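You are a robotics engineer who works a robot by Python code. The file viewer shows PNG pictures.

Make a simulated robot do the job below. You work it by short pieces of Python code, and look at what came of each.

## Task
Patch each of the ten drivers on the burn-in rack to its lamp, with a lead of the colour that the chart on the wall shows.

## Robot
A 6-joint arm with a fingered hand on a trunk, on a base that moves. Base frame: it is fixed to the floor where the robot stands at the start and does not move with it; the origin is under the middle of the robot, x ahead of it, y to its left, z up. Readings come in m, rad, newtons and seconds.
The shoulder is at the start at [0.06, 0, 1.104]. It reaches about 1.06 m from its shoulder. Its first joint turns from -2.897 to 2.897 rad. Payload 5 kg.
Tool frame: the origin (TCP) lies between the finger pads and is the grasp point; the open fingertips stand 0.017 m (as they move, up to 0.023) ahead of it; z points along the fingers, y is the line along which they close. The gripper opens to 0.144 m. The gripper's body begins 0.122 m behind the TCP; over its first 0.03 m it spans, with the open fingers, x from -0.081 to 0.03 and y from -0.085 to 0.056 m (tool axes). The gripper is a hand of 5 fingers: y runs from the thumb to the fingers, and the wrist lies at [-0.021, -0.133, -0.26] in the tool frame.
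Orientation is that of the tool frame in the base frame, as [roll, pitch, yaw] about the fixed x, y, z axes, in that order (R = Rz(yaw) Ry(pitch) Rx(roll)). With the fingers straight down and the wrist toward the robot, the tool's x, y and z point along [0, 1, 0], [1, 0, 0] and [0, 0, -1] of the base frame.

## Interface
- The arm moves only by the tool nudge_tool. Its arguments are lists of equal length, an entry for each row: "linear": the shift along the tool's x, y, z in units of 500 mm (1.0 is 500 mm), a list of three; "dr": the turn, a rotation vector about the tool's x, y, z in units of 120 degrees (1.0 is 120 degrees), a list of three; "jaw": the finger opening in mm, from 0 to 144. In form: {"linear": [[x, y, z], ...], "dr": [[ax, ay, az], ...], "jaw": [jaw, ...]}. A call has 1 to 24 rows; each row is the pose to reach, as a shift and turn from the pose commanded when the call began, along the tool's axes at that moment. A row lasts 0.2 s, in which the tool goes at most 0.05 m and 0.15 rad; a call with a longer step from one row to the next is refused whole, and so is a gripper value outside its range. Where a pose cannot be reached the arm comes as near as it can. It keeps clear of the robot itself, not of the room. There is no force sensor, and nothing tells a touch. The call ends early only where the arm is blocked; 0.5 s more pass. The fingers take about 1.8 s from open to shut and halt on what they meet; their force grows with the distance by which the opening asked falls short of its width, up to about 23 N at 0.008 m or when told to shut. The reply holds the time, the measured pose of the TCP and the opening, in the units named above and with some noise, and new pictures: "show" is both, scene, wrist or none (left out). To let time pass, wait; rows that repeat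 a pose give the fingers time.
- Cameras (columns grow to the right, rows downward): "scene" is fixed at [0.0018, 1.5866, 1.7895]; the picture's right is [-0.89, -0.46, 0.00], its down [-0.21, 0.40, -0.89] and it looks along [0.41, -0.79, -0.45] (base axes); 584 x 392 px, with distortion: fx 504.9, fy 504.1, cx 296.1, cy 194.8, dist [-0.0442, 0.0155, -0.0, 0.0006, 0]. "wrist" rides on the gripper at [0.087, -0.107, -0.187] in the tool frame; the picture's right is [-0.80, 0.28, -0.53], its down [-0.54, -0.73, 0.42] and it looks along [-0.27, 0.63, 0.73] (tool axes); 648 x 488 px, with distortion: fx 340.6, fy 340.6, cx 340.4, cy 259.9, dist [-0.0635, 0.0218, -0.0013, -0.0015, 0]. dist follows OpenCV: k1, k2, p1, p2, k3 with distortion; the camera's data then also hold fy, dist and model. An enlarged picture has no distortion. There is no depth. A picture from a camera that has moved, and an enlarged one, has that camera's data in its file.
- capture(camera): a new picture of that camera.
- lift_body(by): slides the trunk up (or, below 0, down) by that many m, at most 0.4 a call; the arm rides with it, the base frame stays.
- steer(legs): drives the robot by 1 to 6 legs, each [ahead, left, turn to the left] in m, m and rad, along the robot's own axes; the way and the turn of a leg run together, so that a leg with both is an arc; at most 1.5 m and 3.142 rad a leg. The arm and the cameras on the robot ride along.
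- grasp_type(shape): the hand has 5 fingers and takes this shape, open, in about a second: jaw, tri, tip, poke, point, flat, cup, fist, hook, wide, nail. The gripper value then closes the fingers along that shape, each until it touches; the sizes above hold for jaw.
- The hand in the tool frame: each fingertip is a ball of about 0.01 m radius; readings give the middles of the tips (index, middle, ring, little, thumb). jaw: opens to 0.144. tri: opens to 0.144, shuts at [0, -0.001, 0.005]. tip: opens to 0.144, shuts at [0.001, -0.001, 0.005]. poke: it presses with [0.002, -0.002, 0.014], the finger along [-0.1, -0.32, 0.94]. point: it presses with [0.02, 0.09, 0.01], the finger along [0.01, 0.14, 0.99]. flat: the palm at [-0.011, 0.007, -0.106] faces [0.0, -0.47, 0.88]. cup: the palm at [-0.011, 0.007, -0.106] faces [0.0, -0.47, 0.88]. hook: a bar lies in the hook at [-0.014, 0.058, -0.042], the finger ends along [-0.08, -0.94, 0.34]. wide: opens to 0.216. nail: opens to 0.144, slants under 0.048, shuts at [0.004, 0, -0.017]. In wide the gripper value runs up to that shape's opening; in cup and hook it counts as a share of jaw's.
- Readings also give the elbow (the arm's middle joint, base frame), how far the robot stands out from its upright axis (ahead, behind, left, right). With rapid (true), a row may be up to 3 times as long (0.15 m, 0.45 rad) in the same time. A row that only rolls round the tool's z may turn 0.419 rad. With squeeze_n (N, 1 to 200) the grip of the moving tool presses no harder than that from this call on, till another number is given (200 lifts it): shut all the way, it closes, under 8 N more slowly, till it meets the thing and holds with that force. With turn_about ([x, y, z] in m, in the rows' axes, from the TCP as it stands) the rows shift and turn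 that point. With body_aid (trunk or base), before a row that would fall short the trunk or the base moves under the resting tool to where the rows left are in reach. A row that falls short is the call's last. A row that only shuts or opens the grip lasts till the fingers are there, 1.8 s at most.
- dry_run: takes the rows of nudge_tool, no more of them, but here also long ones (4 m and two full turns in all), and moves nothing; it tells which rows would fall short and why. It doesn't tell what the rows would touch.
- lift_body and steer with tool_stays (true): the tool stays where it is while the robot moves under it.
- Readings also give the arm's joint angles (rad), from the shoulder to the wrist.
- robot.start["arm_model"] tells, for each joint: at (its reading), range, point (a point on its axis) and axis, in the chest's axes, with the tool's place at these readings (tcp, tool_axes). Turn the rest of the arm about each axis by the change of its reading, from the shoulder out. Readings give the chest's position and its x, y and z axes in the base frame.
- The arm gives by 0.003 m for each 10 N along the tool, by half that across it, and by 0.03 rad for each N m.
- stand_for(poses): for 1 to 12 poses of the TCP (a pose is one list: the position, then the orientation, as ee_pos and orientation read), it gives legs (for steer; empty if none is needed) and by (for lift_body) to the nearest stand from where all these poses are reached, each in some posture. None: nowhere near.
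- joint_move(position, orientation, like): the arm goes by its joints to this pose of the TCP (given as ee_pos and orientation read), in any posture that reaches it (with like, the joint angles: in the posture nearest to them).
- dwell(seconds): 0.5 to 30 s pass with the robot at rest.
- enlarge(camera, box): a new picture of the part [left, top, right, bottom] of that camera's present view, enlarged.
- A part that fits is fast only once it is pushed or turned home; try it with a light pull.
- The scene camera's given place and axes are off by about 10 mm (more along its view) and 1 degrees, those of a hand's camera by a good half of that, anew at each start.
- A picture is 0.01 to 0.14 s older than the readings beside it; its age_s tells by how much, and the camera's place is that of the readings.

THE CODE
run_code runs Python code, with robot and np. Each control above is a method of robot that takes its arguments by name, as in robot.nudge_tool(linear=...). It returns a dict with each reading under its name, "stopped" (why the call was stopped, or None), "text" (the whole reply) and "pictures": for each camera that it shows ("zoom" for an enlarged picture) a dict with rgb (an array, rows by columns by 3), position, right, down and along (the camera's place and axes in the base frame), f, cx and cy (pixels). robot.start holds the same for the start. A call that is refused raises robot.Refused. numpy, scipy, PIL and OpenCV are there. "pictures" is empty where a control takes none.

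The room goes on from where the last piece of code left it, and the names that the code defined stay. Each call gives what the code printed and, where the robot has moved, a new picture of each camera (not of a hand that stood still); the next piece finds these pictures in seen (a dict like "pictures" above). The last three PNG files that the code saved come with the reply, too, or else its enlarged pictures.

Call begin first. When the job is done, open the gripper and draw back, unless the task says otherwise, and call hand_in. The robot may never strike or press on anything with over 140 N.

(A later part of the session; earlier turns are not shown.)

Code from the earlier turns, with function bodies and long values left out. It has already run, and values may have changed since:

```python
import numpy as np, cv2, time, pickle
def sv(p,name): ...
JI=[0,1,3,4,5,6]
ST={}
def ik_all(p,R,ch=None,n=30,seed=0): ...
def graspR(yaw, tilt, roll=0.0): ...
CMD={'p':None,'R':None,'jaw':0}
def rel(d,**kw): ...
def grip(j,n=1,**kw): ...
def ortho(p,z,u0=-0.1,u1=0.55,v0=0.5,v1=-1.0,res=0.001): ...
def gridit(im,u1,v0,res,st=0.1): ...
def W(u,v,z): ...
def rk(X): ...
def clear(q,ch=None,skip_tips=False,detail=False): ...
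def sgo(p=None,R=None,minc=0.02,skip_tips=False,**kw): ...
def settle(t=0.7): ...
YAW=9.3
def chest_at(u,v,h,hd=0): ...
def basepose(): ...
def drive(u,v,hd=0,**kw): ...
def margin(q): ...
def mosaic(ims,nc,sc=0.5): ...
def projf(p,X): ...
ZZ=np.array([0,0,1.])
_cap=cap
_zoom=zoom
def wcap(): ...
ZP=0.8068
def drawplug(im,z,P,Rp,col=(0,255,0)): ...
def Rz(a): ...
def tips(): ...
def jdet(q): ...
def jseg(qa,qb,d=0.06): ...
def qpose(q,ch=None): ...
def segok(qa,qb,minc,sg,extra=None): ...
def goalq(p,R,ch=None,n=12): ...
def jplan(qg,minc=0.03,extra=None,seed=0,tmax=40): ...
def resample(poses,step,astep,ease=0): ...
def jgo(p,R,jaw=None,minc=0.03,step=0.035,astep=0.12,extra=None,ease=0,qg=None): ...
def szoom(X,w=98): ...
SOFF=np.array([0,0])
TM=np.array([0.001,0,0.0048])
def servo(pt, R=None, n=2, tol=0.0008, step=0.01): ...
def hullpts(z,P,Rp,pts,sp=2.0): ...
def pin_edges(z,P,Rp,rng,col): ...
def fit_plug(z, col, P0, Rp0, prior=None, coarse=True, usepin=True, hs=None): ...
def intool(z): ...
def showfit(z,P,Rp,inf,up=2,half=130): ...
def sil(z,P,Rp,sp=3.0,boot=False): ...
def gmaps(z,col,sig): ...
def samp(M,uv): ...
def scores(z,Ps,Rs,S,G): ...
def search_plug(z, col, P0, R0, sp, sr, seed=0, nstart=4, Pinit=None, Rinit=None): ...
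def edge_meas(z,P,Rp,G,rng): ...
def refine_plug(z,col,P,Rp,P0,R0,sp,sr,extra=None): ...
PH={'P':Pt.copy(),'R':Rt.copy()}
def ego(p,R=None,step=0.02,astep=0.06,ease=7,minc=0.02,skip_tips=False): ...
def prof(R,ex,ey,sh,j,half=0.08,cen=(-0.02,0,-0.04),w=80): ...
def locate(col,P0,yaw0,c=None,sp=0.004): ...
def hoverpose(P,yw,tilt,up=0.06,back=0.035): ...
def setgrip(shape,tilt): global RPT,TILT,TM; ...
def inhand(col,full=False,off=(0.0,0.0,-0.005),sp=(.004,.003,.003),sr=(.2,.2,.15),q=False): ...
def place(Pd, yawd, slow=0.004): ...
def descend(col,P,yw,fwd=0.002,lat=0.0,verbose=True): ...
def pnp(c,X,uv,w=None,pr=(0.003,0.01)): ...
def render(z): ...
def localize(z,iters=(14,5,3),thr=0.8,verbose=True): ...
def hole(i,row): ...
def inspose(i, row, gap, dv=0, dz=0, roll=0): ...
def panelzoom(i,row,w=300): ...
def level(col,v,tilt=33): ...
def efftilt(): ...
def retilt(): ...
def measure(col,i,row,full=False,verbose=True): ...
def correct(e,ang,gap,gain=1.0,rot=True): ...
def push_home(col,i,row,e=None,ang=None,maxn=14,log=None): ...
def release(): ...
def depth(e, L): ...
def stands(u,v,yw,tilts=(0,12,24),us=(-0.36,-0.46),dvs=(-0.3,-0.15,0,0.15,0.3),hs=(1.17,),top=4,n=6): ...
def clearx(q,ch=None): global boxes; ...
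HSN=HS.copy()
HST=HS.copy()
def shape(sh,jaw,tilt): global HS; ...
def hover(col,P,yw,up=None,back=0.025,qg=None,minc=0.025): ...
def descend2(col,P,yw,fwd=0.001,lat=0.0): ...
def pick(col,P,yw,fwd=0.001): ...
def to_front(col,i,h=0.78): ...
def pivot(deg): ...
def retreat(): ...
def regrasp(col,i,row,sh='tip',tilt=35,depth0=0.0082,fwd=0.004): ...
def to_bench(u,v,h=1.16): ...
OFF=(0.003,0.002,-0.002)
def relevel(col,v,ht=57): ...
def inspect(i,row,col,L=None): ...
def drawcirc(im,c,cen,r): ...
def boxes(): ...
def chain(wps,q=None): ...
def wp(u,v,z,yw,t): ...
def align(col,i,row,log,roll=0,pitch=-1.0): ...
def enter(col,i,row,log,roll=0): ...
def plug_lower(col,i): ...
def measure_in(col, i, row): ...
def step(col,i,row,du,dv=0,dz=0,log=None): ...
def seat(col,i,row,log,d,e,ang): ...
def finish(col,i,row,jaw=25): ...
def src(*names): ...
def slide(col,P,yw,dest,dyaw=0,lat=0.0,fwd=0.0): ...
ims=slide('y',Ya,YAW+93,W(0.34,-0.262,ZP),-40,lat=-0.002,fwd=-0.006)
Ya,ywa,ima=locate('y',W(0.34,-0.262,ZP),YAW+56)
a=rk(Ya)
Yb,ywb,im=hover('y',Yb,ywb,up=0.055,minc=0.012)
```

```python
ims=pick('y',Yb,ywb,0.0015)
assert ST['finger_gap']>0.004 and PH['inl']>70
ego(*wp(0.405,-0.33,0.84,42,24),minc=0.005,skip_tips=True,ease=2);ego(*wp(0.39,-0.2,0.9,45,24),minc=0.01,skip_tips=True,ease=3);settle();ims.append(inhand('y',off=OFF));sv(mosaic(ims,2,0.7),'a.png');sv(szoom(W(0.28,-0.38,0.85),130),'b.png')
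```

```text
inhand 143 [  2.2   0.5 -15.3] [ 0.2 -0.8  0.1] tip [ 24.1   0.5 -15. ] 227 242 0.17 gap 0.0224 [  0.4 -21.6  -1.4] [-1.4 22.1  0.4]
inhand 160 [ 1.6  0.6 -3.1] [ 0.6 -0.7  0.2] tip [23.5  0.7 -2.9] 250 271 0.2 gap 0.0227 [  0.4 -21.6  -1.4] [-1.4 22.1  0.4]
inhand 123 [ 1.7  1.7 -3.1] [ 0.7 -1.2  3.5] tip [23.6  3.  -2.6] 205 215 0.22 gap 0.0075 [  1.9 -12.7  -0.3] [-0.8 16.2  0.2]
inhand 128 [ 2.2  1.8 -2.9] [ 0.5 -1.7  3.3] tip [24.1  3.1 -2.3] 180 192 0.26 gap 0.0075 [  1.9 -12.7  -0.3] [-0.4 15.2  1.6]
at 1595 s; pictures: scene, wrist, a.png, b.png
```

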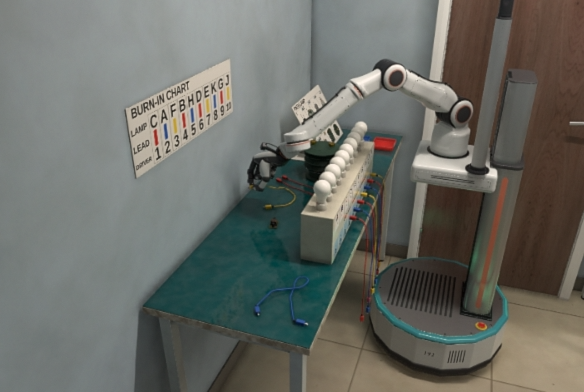

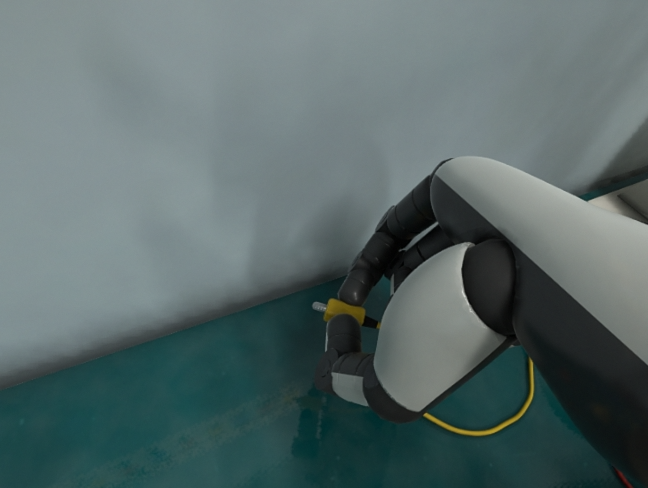

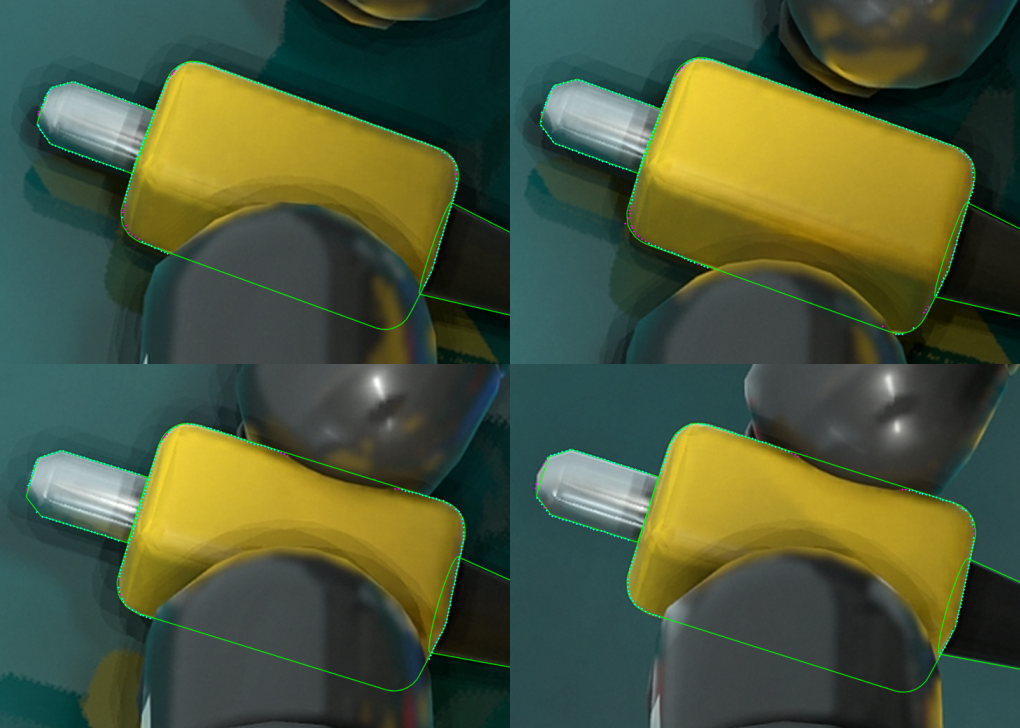

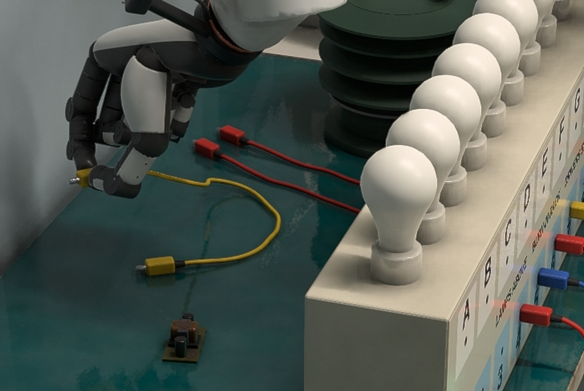

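```python
ego(*wp(0.34,-0.26,1.15,35,30),ease=3);ego(*wp(0.32,-0.29,1.42,20,50),ease=4);ego(*wp(0.24,-0.38,1.63,0,70),ease=7);settle(1.5);inhand('y',off=OFF);sv(szoom(W(0.24,-0.38,1.3),260),'b.png')
```

```text
inhand 114 [ 2.4  1.4 -3.6] [ 2.2 -2.9  1.2] tip [24.2  1.8 -2.5] 182 197 0.36 gap 0.0071 [  1.9 -12.7  -0.3] [-0.4 15.2  1.6]
Traceback (most recent call last):
  File "code126", line 1, in <module>
    ego(*wp(0.34,-0.26,1.15,35,30),ease=3);ego(*wp(0.32,-0.29,1.42,20,50),ease=4);ego(*wp(0.24,-0.38,1.63,0,70),ease=7);settle(1.5);inhand('y',off=OFF);sv(szoom(W(0.24,-0.38,1.3),260),'b.png')
                                                                                                                                                           ~~~~~^^^^^^^^^^^^^^^^^^^^^^^
  File "code29", line 2, in szoom
    s=_cap('scene');uv=projf(s,np.array(X))+SOFF;h=w*392/584;return _zoom([uv[0]-w/2,uv[1]-h/2,uv[0]+w/2,uv[1]+h/2],'scene')
                                                                    ~~~~~^^^^^^^^^^^^^^^^^^^^^^^^^^^^^^^^^^^^^^^^^^^^^^^^^^^
Refused: -1 is not a number from 0 to 392
at 1612 s; pictures: scene, wrist, 1792_zoom.png
```

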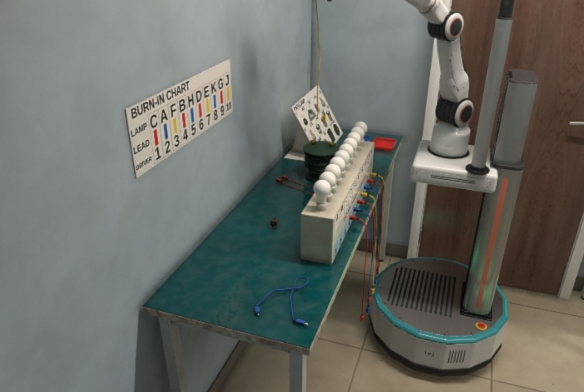

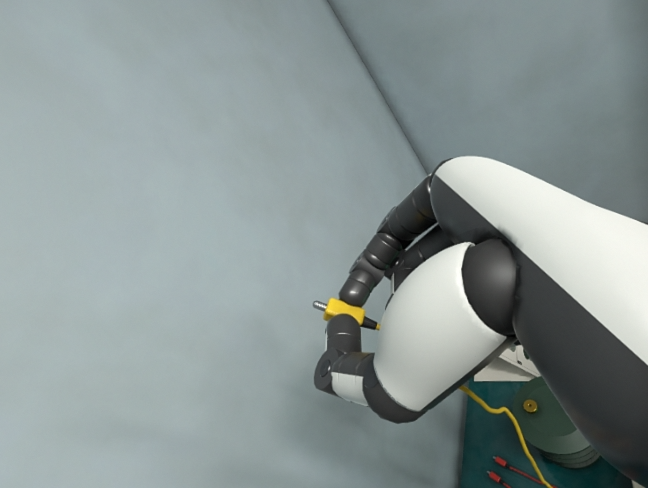

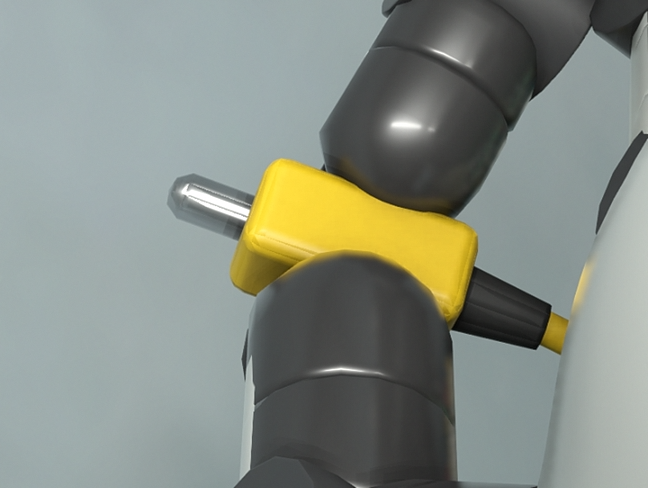

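```python
def szoom(X,w=98):
    s=_cap('scene');uv=projf(s,np.array(X))+SOFF;h=w*392/584;l=float(np.clip(uv[0]-w/2,0,584-w));t=float(np.clip(uv[1]-h/2,0,392-h));return _zoom([l,t,l+w,t+h],'scene')
s=_cap('scene');print([(z,(projf(s,W(0.23,-0.38,z))+SOFF).round()) for z in(1.09,1.12,1.15)])
sv(szoom(W(0.23,-0.38,1.15),120),'b.png')
```

```text
[(1.09, array([310., 139.])), (1.12, array([311., 131.])), (1.15, array([311., 124.]))]
at 1616 s; pictures: b.png
```

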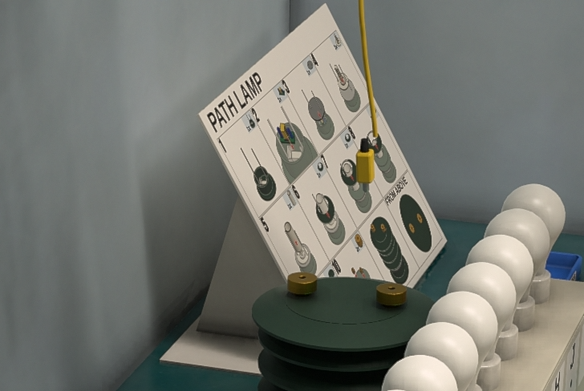

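```python
print(drive(-0.685,-0.25));settle(1.0);print(rk(CMD['p']));to_front('y',2,0.75);print(efftilt())
```

```text
(array([-0.6923, -0.2477]), np.float64(-0.17653598962838934))
[-0.0875  0.0026  1.629 ]
inhand 91 [ 3.1  1.9 -2.7] [-0.1 -7.7  4.1] tip [24.8  3.5  0.2] 144 187 0.43 gap 0.0073 [  1.9 -12.7  -0.3] [-0.4 15.2  1.6]
[-0.1202 -0.1379  0.8832] [-0.641 -0.112  0.     1.866 -1.442  1.682  2.117]
16.2482118114357
at 1639 s; pictures: scene, wrist, 1806_zoom.png
```

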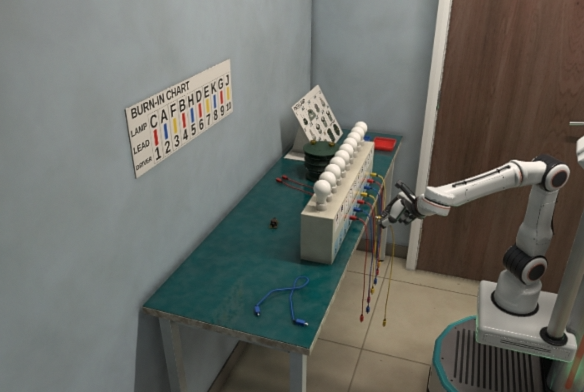

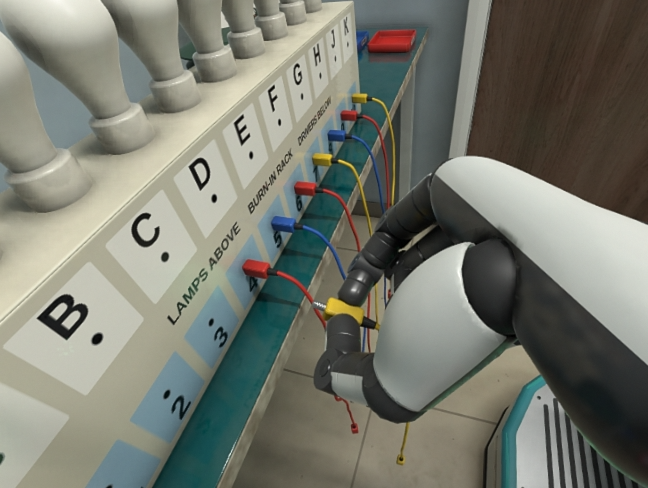

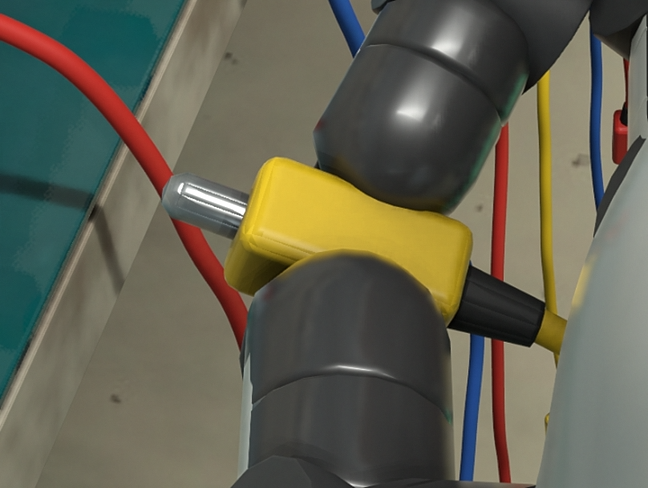

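```python
print(plug_lower('y',2))
```

```text
inhand 88 [ 2.3  1.5 -3. ] [ 2.  -1.7  3.2] tip [24.2  2.7 -2.3] 158 186 0.32 gap 0.007 [  2.1 -13.5  -0.5] [ 0.5 15.6  0.8]
eff 31.236522652826185
tip-hole (u,v,z) mm [-13.53   0.     1.24] yaw,pitch [0.7 0.6] eff tilt 29.2 inl 183 loc 46
tip-hole (u,v,z) mm [-4.88  0.3  -0.96] yaw,pitch [-1.2 -1.4] eff tilt 29.7 inl 199 loc 38
tip-hole (u,v,z) mm [-3.73 -0.04 -0.37] yaw,pitch [-1.4 -1.7] eff tilt 30.0 inl 202 loc 39
  depth 2.56 raw [2.6 0.2 0.3] yaw,pitch [ 0.1 -5.1] in hand [ 1.3  0.8 -4.1] cmd-true [ 1.   0.1 -1.3] 149 26
  depth 2.88 raw [2.9 0.6 1. ] yaw,pitch [ 0.8 -2.1] in hand [ 1.2  0.7 -4.1] cmd-true [ 2.6  0.2 -1. ] 170 18
  depth 3.87 raw [4.  1.1 1.6] yaw,pitch [ 0.1 -1. ] in hand [ 1.2  0.6 -4.2] cmd-true [ 3.6 -0.2 -1. ] 159 18
  depth 4.33 raw [4.4 0.9 1.7] yaw,pitch [-0.1 -0.6] in hand [ 1.2  0.4 -4.4] cmd-true [ 5.1 -0.2 -1.2] 157 22
  depth 6.07 raw [6.1 0.6 0.9] yaw,pitch [ 0.4 -1.2] in hand [ 1.3  0.4 -4.4] cmd-true [ 4.8 -0.1 -1.5] 143 20
  depth 8.20 raw [8.2 0.4 1. ] yaw,pitch [-0.9  0.1] in hand [ 1.5  0.3 -3.9] cmd-true [ 4.3 -0.5 -0.8] 125 16
  depth 8.37 raw [8.4 0.1 0.4] yaw,pitch [0.2 0.5] in hand [ 1.4  0.2 -4.1] cmd-true [ 4.9 -0.5 -0.9] 119 17
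  depth 8.31 raw [8.3 0.4 0.5] yaw,pitch [0.2 0.4] in hand [ 1.1  0.1 -4.1] cmd-true [ 5.7 -0.7 -0.7] 112 16
  depth 8.46 raw [ 8.4 -0.1 -0.1] yaw,pitch [0.2 0.3] in hand [-0.8 -0.  -2. ] cmd-true [ 1.1 -0.5  1.4] 222 16
released depth 8.46
True
at 1680 s; pictures: scene, wrist, a.png
```

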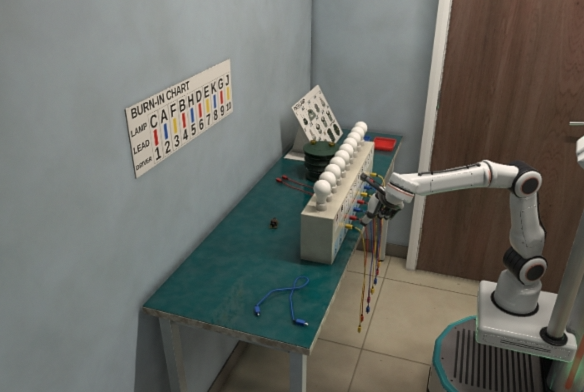

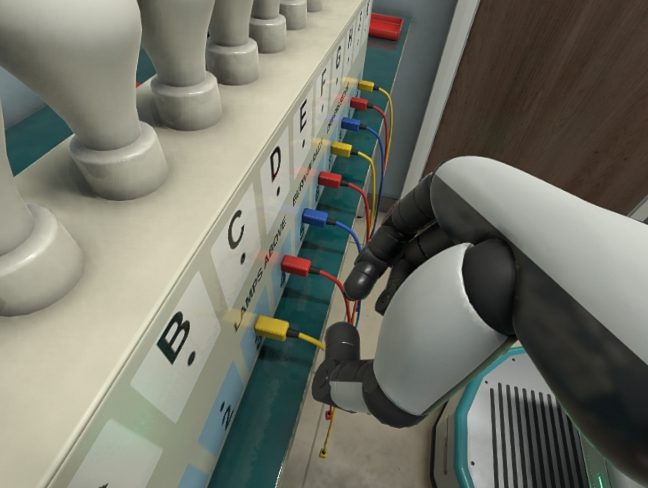

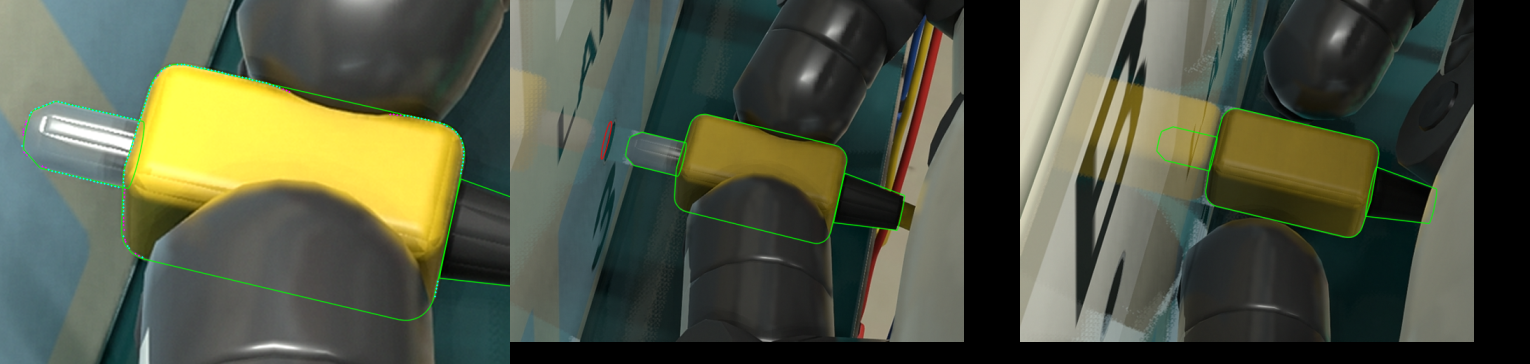

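```python
to_bench(-0.6,0.05,1.1);print(rk(CMD['p']),ST['q'])
sgo(W(0.02,0.2,1.0),graspR(YAW+10,10));settle();c=wcap()
sv(gridit(ortho(c,ZP,-0.1,0.35,0.5,0.0,0.0006),0.35,0.5,0.0006,0.05),'b.png')
```

```text
(array([-0.6018,  0.0454]), np.float64(0.5110133645285995))
[-0.037   0.1663  1.3492] [-0.546  0.035  0.     1.293 -1.461  2.133  1.175]
at 1695 s; pictures: scene, wrist, b.png
```

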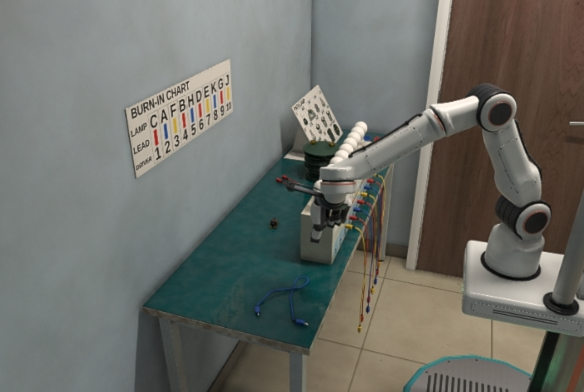

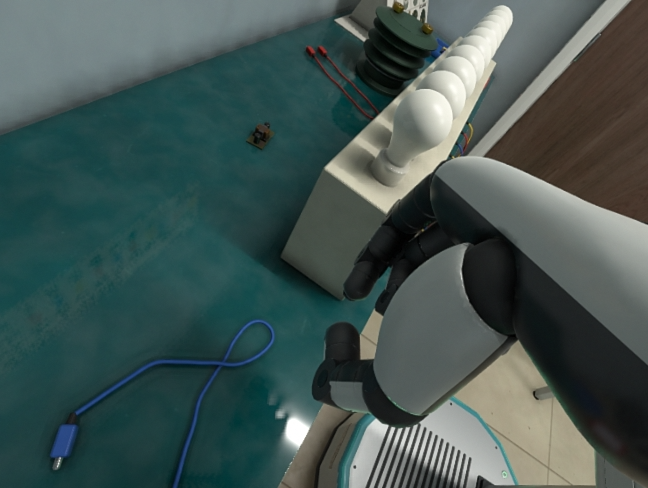

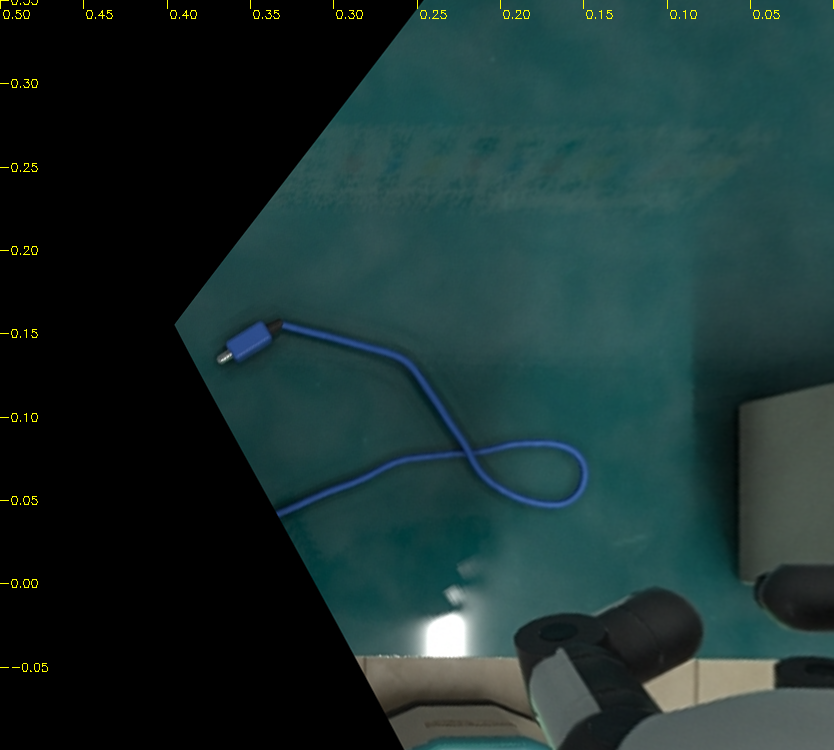

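```python
Pb,ywb,im=locate('b',W(0.145,0.351,ZP),YAW+122)
a=rk(Pb);setgrip('nail',24)
for t in (24,):
    R=graspR(ywb,t);p=Pb+ZZ*0.004-R@TM
    for bu in (-0.6,-0.5,-0.4):
        for bv in (-0.2,0.045,0.25):
            for h in (1.0,1.15):
                ch=chest_at(bu,bv,h);s=ik_all(p,R,ch,n=8)
                print(bu,bv,h,[(q[JI].round(1).tolist(),round(float(margin(q)),2),round(float(jdet(q)),2),clearx(q,ch)[:2]) for q in s])
```

```text
locate 154 [0.1442 0.3507 0.8078] [ -0.3  -1.4 130.2] yaw rel 121.9 269 277
-0.6 -0.2 1.0 [([-0.5, 1.1, 0.8, 0.4, 0.8, -0.4], 0.72, 0.79, (0.0402, 'bulbs'))]
-0.6 -0.2 1.15 [([-0.5, 1.4, 0.6, -2.3, -0.6, 2.9], 0.11, -0.54, (0.0383, 'bulbs')), ([-0.5, 1.4, 0.6, 0.6, 0.6, -0.6], 0.61, 0.54, (0.0382, 'bulbs'))]
-0.6 0.045 1.0 [([-0.2, 0.8, 1.3, -2.0, -0.8, 2.5], 0.54, -1.24, (0.0518, 'table')), ([-0.2, 0.8, 1.3, 0.7, 0.8, -1.1], 1.23, 1.24, (0.0518, 'table'))]
-0.6 0.045 1.15 [([-0.2, 1.1, 1.3, -1.8, -0.7, 2.1], 0.87, -1.06, (0.0518, 'table')), ([-0.2, 1.1, 1.3, 1.0, 0.7, -1.4], 0.98, 1.06, (0.0518, 'table'))]
-0.6 0.25 1.0 [([0.1, 0.8, 1.4, -1.9, -1.0, 2.3], 0.71, -1.51, (0.0518, 'table')), ([0.1, 0.8, 1.4, 0.7, 1.0, -1.4], 1.19, 1.51, (0.0518, 'table'))]
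-0.6 0.25 1.15 [([0.1, 1.1, 1.3, -1.8, -0.9, 2.0], 0.98, -1.34, (0.0518, 'table')), ([0.1, 1.1, 1.3, 0.9, 0.9, -1.6], 1.01, 1.34, (0.0518, 'table'))]
-0.5 -0.2 1.0 [([-0.6, 0.8, 1.3, -2.2, -0.5, 2.8], 0.18, -0.81, (0.0289, 'bulbs')), ([-0.6, 0.8, 1.3, 0.7, 0.5, -0.6], 1.23, 0.81, (0.0288, 'bulbs'))]
-0.5 -0.2 1.15 [([-0.6, 1.1, 1.2, -1.8, -0.4, 2.3], 0.69, -0.59, (0.0415, 'bulbs')), ([-0.6, 1.1, 1.2, 1.2, 0.4, -1.0], 0.97, 0.59, (0.0414, 'bulbs'))]
-0.5 0.045 1.0 [([-0.2, 0.6, 1.7, -1.8, -0.7, 2.2], 0.81, -1.0, (0.0518, 'table')), ([-0.2, 0.6, 1.7, 1.0, 0.7, -1.3], 0.82, 1.0, (0.0518, 'table'))]
-0.5 0.045 1.15 [([-0.2, 0.9, 1.7, -1.4, -0.6, 1.7], 0.87, -0.92, (0.0518, 'table')), ([-0.2, 0.9, 1.7, 1.4, 0.6, -1.7], 0.87, 0.92, (0.0518, 'table'))]
-0.5 0.25 1.0 [([0.1, 0.6, 1.8, -1.8, -0.9, 2.1], 0.78, -1.3, (0.0518, 'table')), ([0.1, 0.6, 1.8, 0.8, 0.9, -1.6], 0.78, 1.3, (0.0518, 'table'))]
-0.5 0.25 1.15 [([0.1, 0.9, 1.7, -1.6, -0.8, 1.7], 0.83, -1.18, (0.0518, 'table')), ([0.1, 0.9, 1.7, 1.1, 0.8, -1.9], 0.83, 1.18, (0.0518, 'table'))]
-0.4 -0.2 1.0 [([-0.7, 0.6, 1.7, -2.0, -0.3, 2.6], 0.44, -0.51, (0.0268, 'bulbs')), ([-0.7, 0.6, 1.7, 1.0, 0.3, -0.7], 0.91, 0.51, (0.0267, 'bulbs'))]
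-0.4 -0.2 1.15 [([-0.7, 0.9, 1.6, -1.1, -0.3, 1.6], 0.96, -0.48, (0.0518, 'table')), ([-0.7, 0.9, 1.6, 1.9, 0.3, -1.7], 0.96, 0.48, (0.0518, 'table'))]
-0.4 0.045 1.0 [([-0.3, 0.4, 2.1, -1.6, -0.6, 1.9], 0.48, -0.7, (0.0518, 'table')), ([-0.3, 0.4, 2.1, 1.3, 0.6, -1.5], 0.48, 0.7, (0.0518, 'table'))]
-0.4 0.045 1.15 [([-0.3, 0.7, 2.0, -1.0, -0.6, 1.3], 0.54, -0.75, (0.0518, 'table')), ([-0.3, 0.7, 2.0, 1.8, 0.6, -2.1], 0.54, 0.75, (0.0518, 'table'))]
-0.4 0.25 1.0 [([0.2, 0.3, 2.1, -1.7, -0.9, 1.9], 0.44, -0.96, (0.0518, 'table')), ([0.2, 0.3, 2.1, 0.9, 0.9, -1.7], 0.44, 0.96, (0.0518, 'table'))]
-0.4 0.25 1.15 [([0.2, 0.7, 2.1, -1.4, -0.8, 1.4], 0.49, -0.91, (0.0518, 'table')), ([0.2, 0.7, 2.1, 1.3, 0.8, -2.2], 0.49, 0.91, (0.0518, 'table'))]
at 1695 s; pictures: 1881_zoom.png
```

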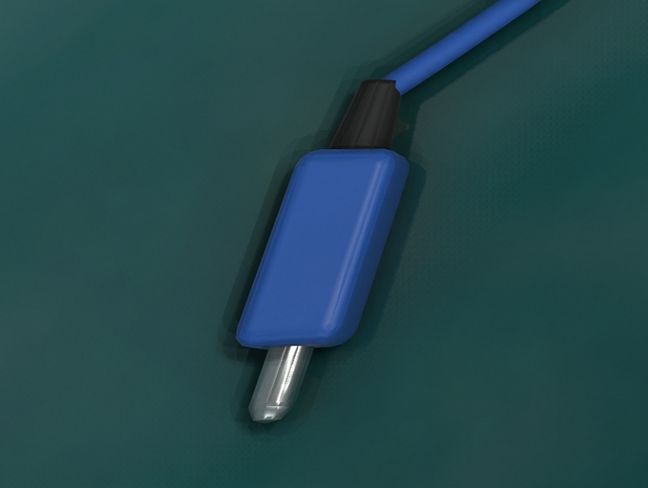

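```python
shape('nail',22,27)
sgo(W(0.1,0.3,1.02),graspR(YAW+60,10))
Pb,ywb,im=hover('b',Pb,ywb,up=0.055);sv(im,'a.png');print(ST['q'],clear(ST['q']))
chain([wp(0.145,0.35,0.80,122,27),wp(0.145,0.33,0.9,120,27),wp(0.11,0.29,1.15,85,27),wp(0.08,0.28,1.38,30,35),wp(-0.12,0.2,1.38,0,40)])
```

```text
locate 123 [0.1457 0.351  0.8069] [  0.4  -1.2 130.5] yaw rel 122.2 210 217
[-0.148  0.93   0.     1.269  0.829  0.833 -1.199] (0.052, 'table', 4)
[0.14 0.35 0.8 ] {'q': array([-0.1713,  0.9962,  0.    ,  1.2754,  0.9233,  0.7765, -1.2723]), 'err': 0.0, 'jump': 0.04, 'margin': 1.06, 'clear': (0.0117, 'table', 0)}
[0.15 0.33 0.9 ] {'q': array([-0.1449,  0.8068,  0.    ,  1.3429,  0.7786,  0.8398, -1.1188]), 'err': 0.0, 'jump': 0.03, 'margin': 1.1, 'clear': (0.0283, 'table', 0)}
[0.11 0.29 1.15] {'q': array([-0.2231,  0.2132,  0.    ,  1.6057,  0.1177,  0.6649,  0.1294]), 'err': 0.0, 'jump': 0.12, 'margin': 0.66, 'clear': (0.06, 'bulbs', 17)}
[0.08 0.28 1.38] {'q': array([-0.5678,  0.1826,  0.    ,  1.1296, -1.1689,  1.5788,  1.3658]), 'err': 0.0, 'jump': 0.13, 'margin': 0.52, 'clear': (0.1822, 'bulbs', 8)}
[-0.12  0.2   1.38] {'q': array([-0.8727, -0.1738,  0.    ,  1.5627, -1.7715,  2.2956,  1.6451]), 'err': 0.0, 'jump': 0.09, 'margin': 0.28, 'clear': (0.3378, 'bulbs', 0)}
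at 1701 s; pictures: scene, wrist, a.png
```

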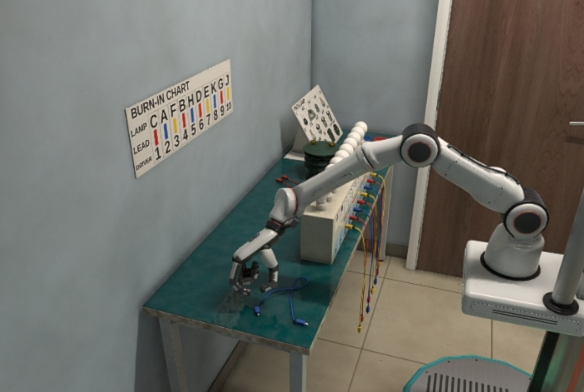

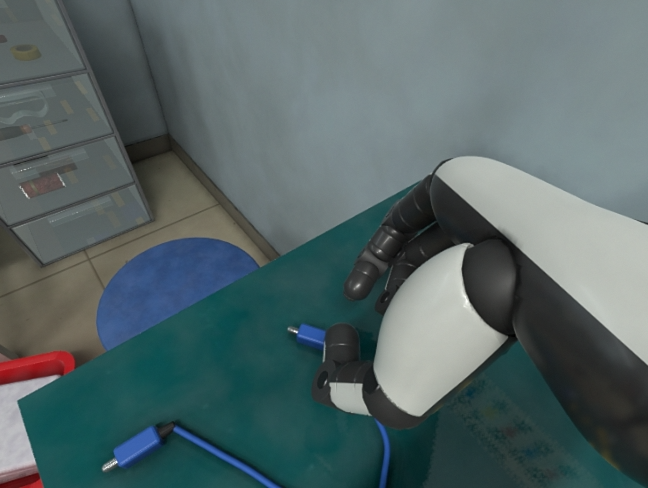

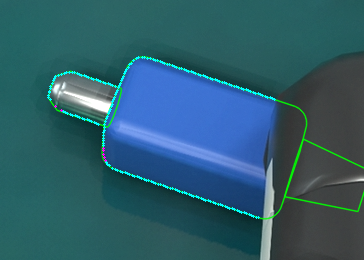

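```python
ims=pick('b',Pb,ywb,0.0015)
assert ST['finger_gap']>0.004 and PH['inl']>70
ego(*wp(0.145,0.33,0.9,120,27),minc=0.005,skip_tips=True,ease=2);ego(*wp(0.11,0.29,1.15,85,27),ease=2);ego(*wp(0.07,0.31,1.38,30,35),ease=5);settle(1.5);ims.append(inhand('b',off=OFF));sv(mosaic(ims,2,0.7),'a.png');sv(szoom(W(0.07,0.3,1.05),260),'b.png')
```

```text
inhand 131 [  0.4   0.7 -15.8] [-1.9 -0.5  0. ] tip [ 22.3   0.7 -15.6] 236 242 0.17 gap 0.0227 [ -0.1 -20.7  -1.2] [-1.3 23.5  0.1]
inhand 152 [ 1.5  0.7 -3.6] [-0.8 -0.5  0.1] tip [23.4  0.7 -3.4] 275 280 0.19 gap 0.0227 [  1.3 -21.3  -0. ] [-1.2 21.8  1.1]
inhand 115 [ 1.5  1.8 -2.6] [-1.  -0.9  4.7] tip [23.4  3.6 -2.3] 206 216 0.2 gap 0.0081 [  1.7 -12.5  -0.6] [ 0.2 16.4  1.2]
inhand 123 [ 1.6  1.9 -3. ] [ 0.5 -1.1  2.5] tip [23.5  2.9 -2.5] 192 220 0.29 gap 0.0068 [  1.1 -13.   -0.3] [ 0.2 16.4  1.2]
at 1727 s; pictures: scene, wrist, a.png, b.png
```

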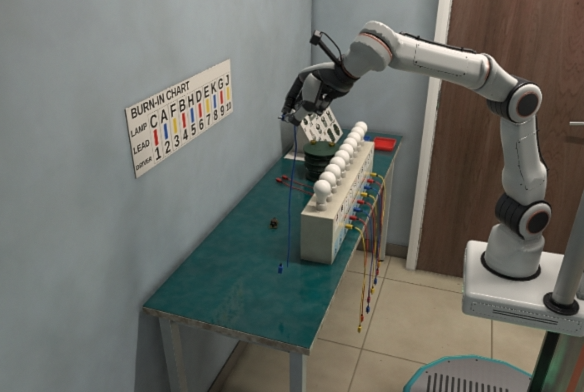

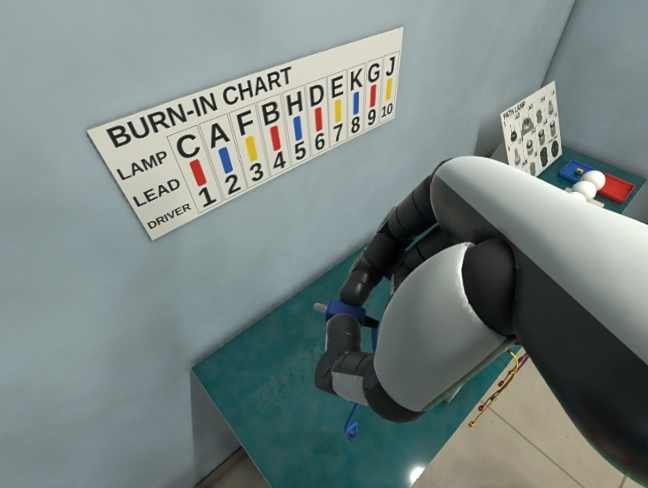

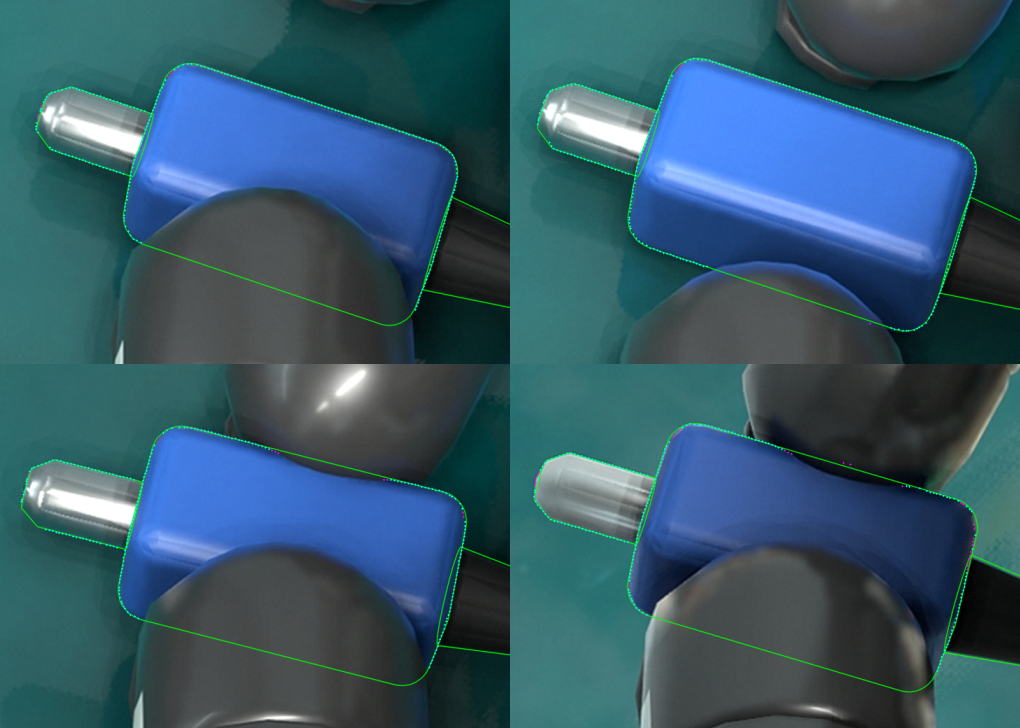

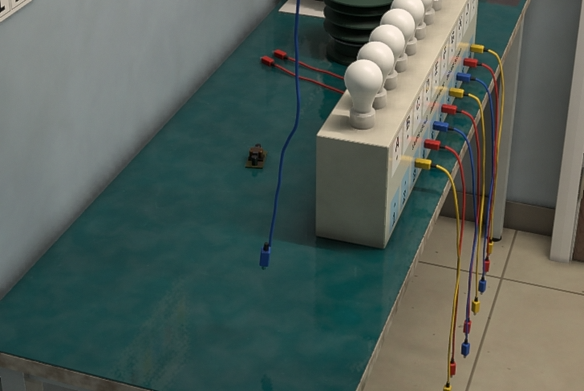

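```python
print(drive(-0.685,0.045));ego(*wp(-0.12,0.25,1.38,10,40),ease=6);to_front('b',1,0.75);print(efftilt(),basepose())
```

```text
(array([-0.6836,  0.0415]), np.float64(0.10994290793702355))
inhand 131 [ 2.1  1.7 -3.3] [ 1.9 -2.9  2.2] tip [24.   2.6 -2.2] 202 222 0.26 gap 0.0069 [  2.2 -13.   -0.2] [-0.7 16.2  0.8]
[-0.1064 -0.0722  0.9534] [-0.641 -0.141  0.     1.726 -1.489  1.829  1.92 ]
24.090633310075056 (array([-0.6711, -0.1742]), np.float64(-0.11924021011530606))
at 1749 s; pictures: scene, wrist, 1921_zoom.png
```

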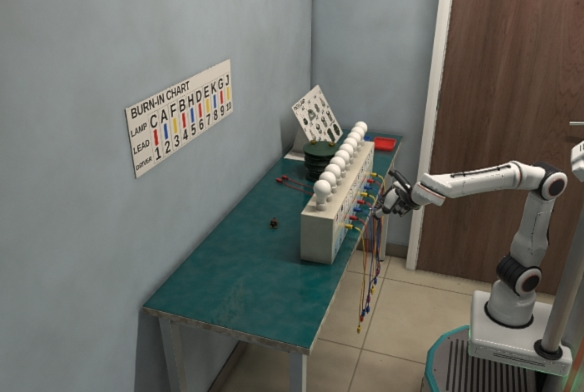

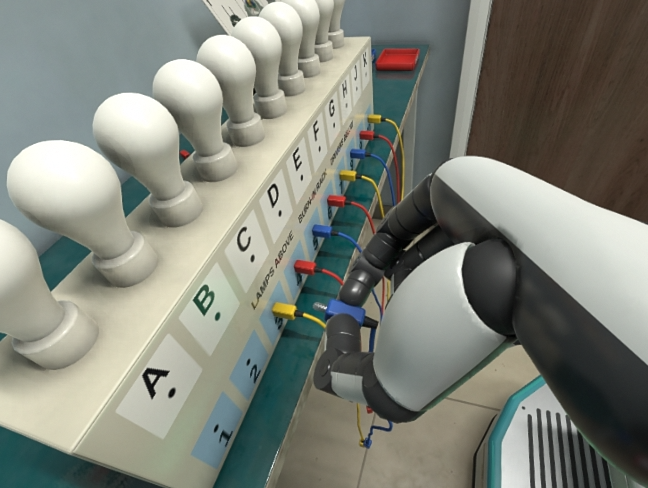

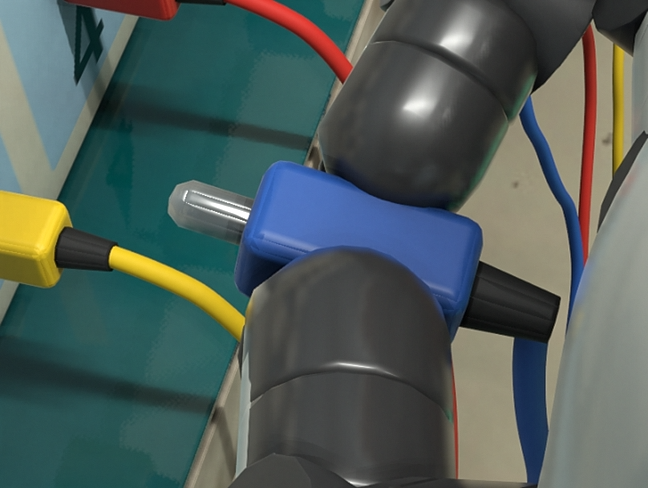

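```python
print(plug_lower('b',1))
```

```text
inhand 98 [ 2.2  1.  -3.6] [ 1.3 -1.9  3.7] tip [24.   2.4 -2.9] 164 190 0.25 gap 0.0071 [  2.2 -13.    0. ] [-0.7 16.2  1.3]
eff 31.07951626024195
tip-hole (u,v,z) mm [-13.48   2.11  -0.04] yaw,pitch [1.  1.7] eff tilt 28.7 inl 193 loc 42
tip-hole (u,v,z) mm [-2.93 -1.39  1.03] yaw,pitch [-5.7 -1.3] eff tilt 28.9 inl 174 loc 22
tip-hole (u,v,z) mm [-4.23 -0.65  0.79] yaw,pitch [-1.1 -0.8] eff tilt 28.7 inl 180 loc 39
tip-hole (u,v,z) mm [-3.39 -0.45 -0.66] yaw,pitch [ 0.2 -1.2] eff tilt 29.1 inl 206 loc 38
tip-hole (u,v,z) mm [-3.52 -0.02  0.28] yaw,pitch [ 0.1 -1.3] eff tilt 29.2 inl 203 loc 36
  depth 1.89 raw [1.9 0.8 1.3] yaw,pitch [-1. -1.] in hand [ 1.2  1.  -2.9] cmd-true [ 0.2 -1.3  0.6] 156 33
  depth 3.15 raw [3.1 0.9 1.6] yaw,pitch [ 0.2 -1.7] in hand [ 1.1  0.6 -3.9] cmd-true [ 0.7 -0.7  0.5] 160 28
  depth 3.53 raw [3.5 0.8 1.6] yaw,pitch [ 1.7 -0.8] in hand [ 0.8  0.6 -3.8] cmd-true [ 2.  -0.2  0.6] 157 29
  depth 4.23 raw [4.2 0.8 1.5] yaw,pitch [ 1.3 -1.3] in hand [ 0.7  0.4 -3.9] cmd-true [2.6 0.1 0.2] 157 23
  depth 5.99 raw [6.  0.6 1. ] yaw,pitch [-0.6 -0.4] in hand [ 0.7  0.4 -4. ] cmd-true [ 2.1 -0.4  0.4] 160 29
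  depth 7.33 raw [7.4 1.  1.9] yaw,pitch [0.5 1.1] in hand [ 0.6  0.2 -4.3] cmd-true [ 2.  -0.2  0.5] 116 21
  depth 8.55 raw [8.6 0.4 0.8] yaw,pitch [0.5 0.7] in hand [ 0.6  0.1 -4.4] cmd-true [ 2.8 -0.3  0.5] 114 25
  depth 8.62 raw [8.6 0.5 1. ] yaw,pitch [0.5 0.6] in hand [ 0.5  0.1 -4.3] cmd-true [ 3.6 -0.2  0.5] 110 20
  depth 8.34 raw [8.4 1.  1.4] yaw,pitch [0.4 0.7] in hand [-1.5  0.3 -4. ] cmd-true [-0.6 -0.3  1.1] 168 20
released depth 8.34
True
at 1798 s; pictures: scene, wrist, a.png
```

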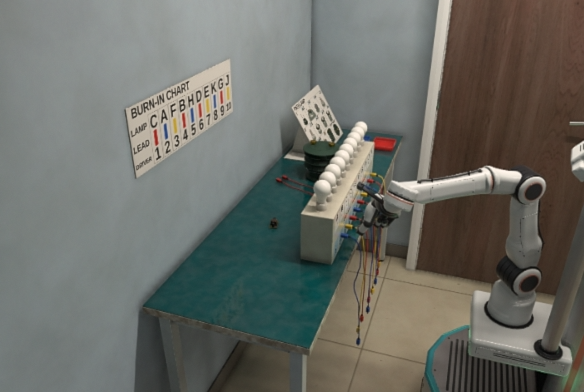

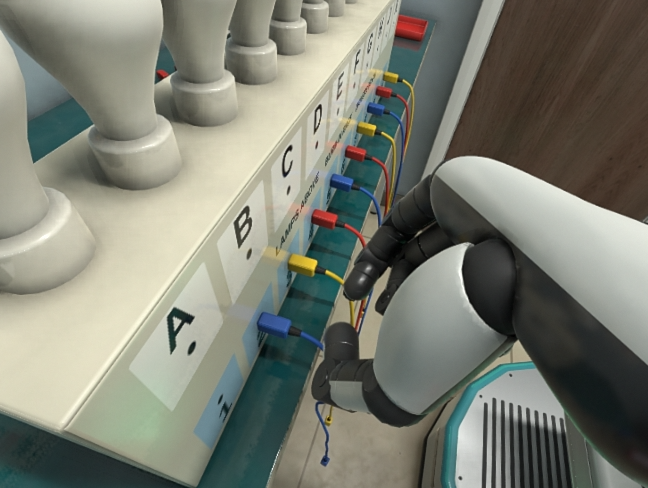

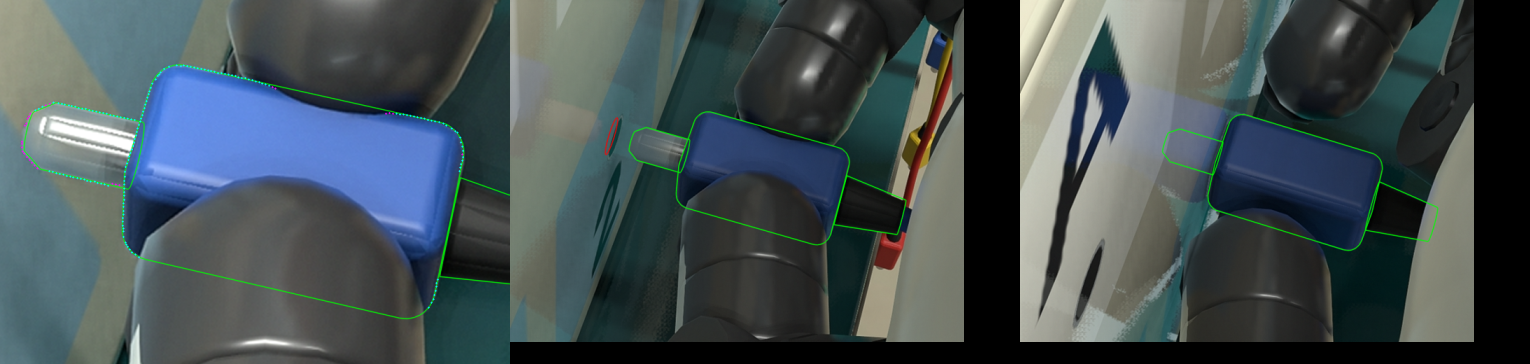

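```python
to_bench(-0.37,-0.5,1.165);print(rk(CMD['p']),ST['q'])
shape('tip',21,10);sgo(W(0.33,-0.46,1.03),graspR(YAW+0,10));settle();c=wcap()
sv(gridit(ortho(c,ZP,0.1,0.5,-0.2,-0.75,0.0006),0.5,-0.2,0.0006,0.05),'b.png');print(ST['q'],clear(ST['q']))
```

```text
(array([-0.3701, -0.5015]), np.float64(0.10994290793702355))
[ 0.1692 -0.3856  1.4147] [-0.565 -0.045  0.     1.379 -1.466  2.133  1.194]
[-0.284  0.55   0.     1.513 -1.133  1.454  1.805] (0.0722, 'wall', 17)
at 1817 s; pictures: scene, wrist, b.png
```

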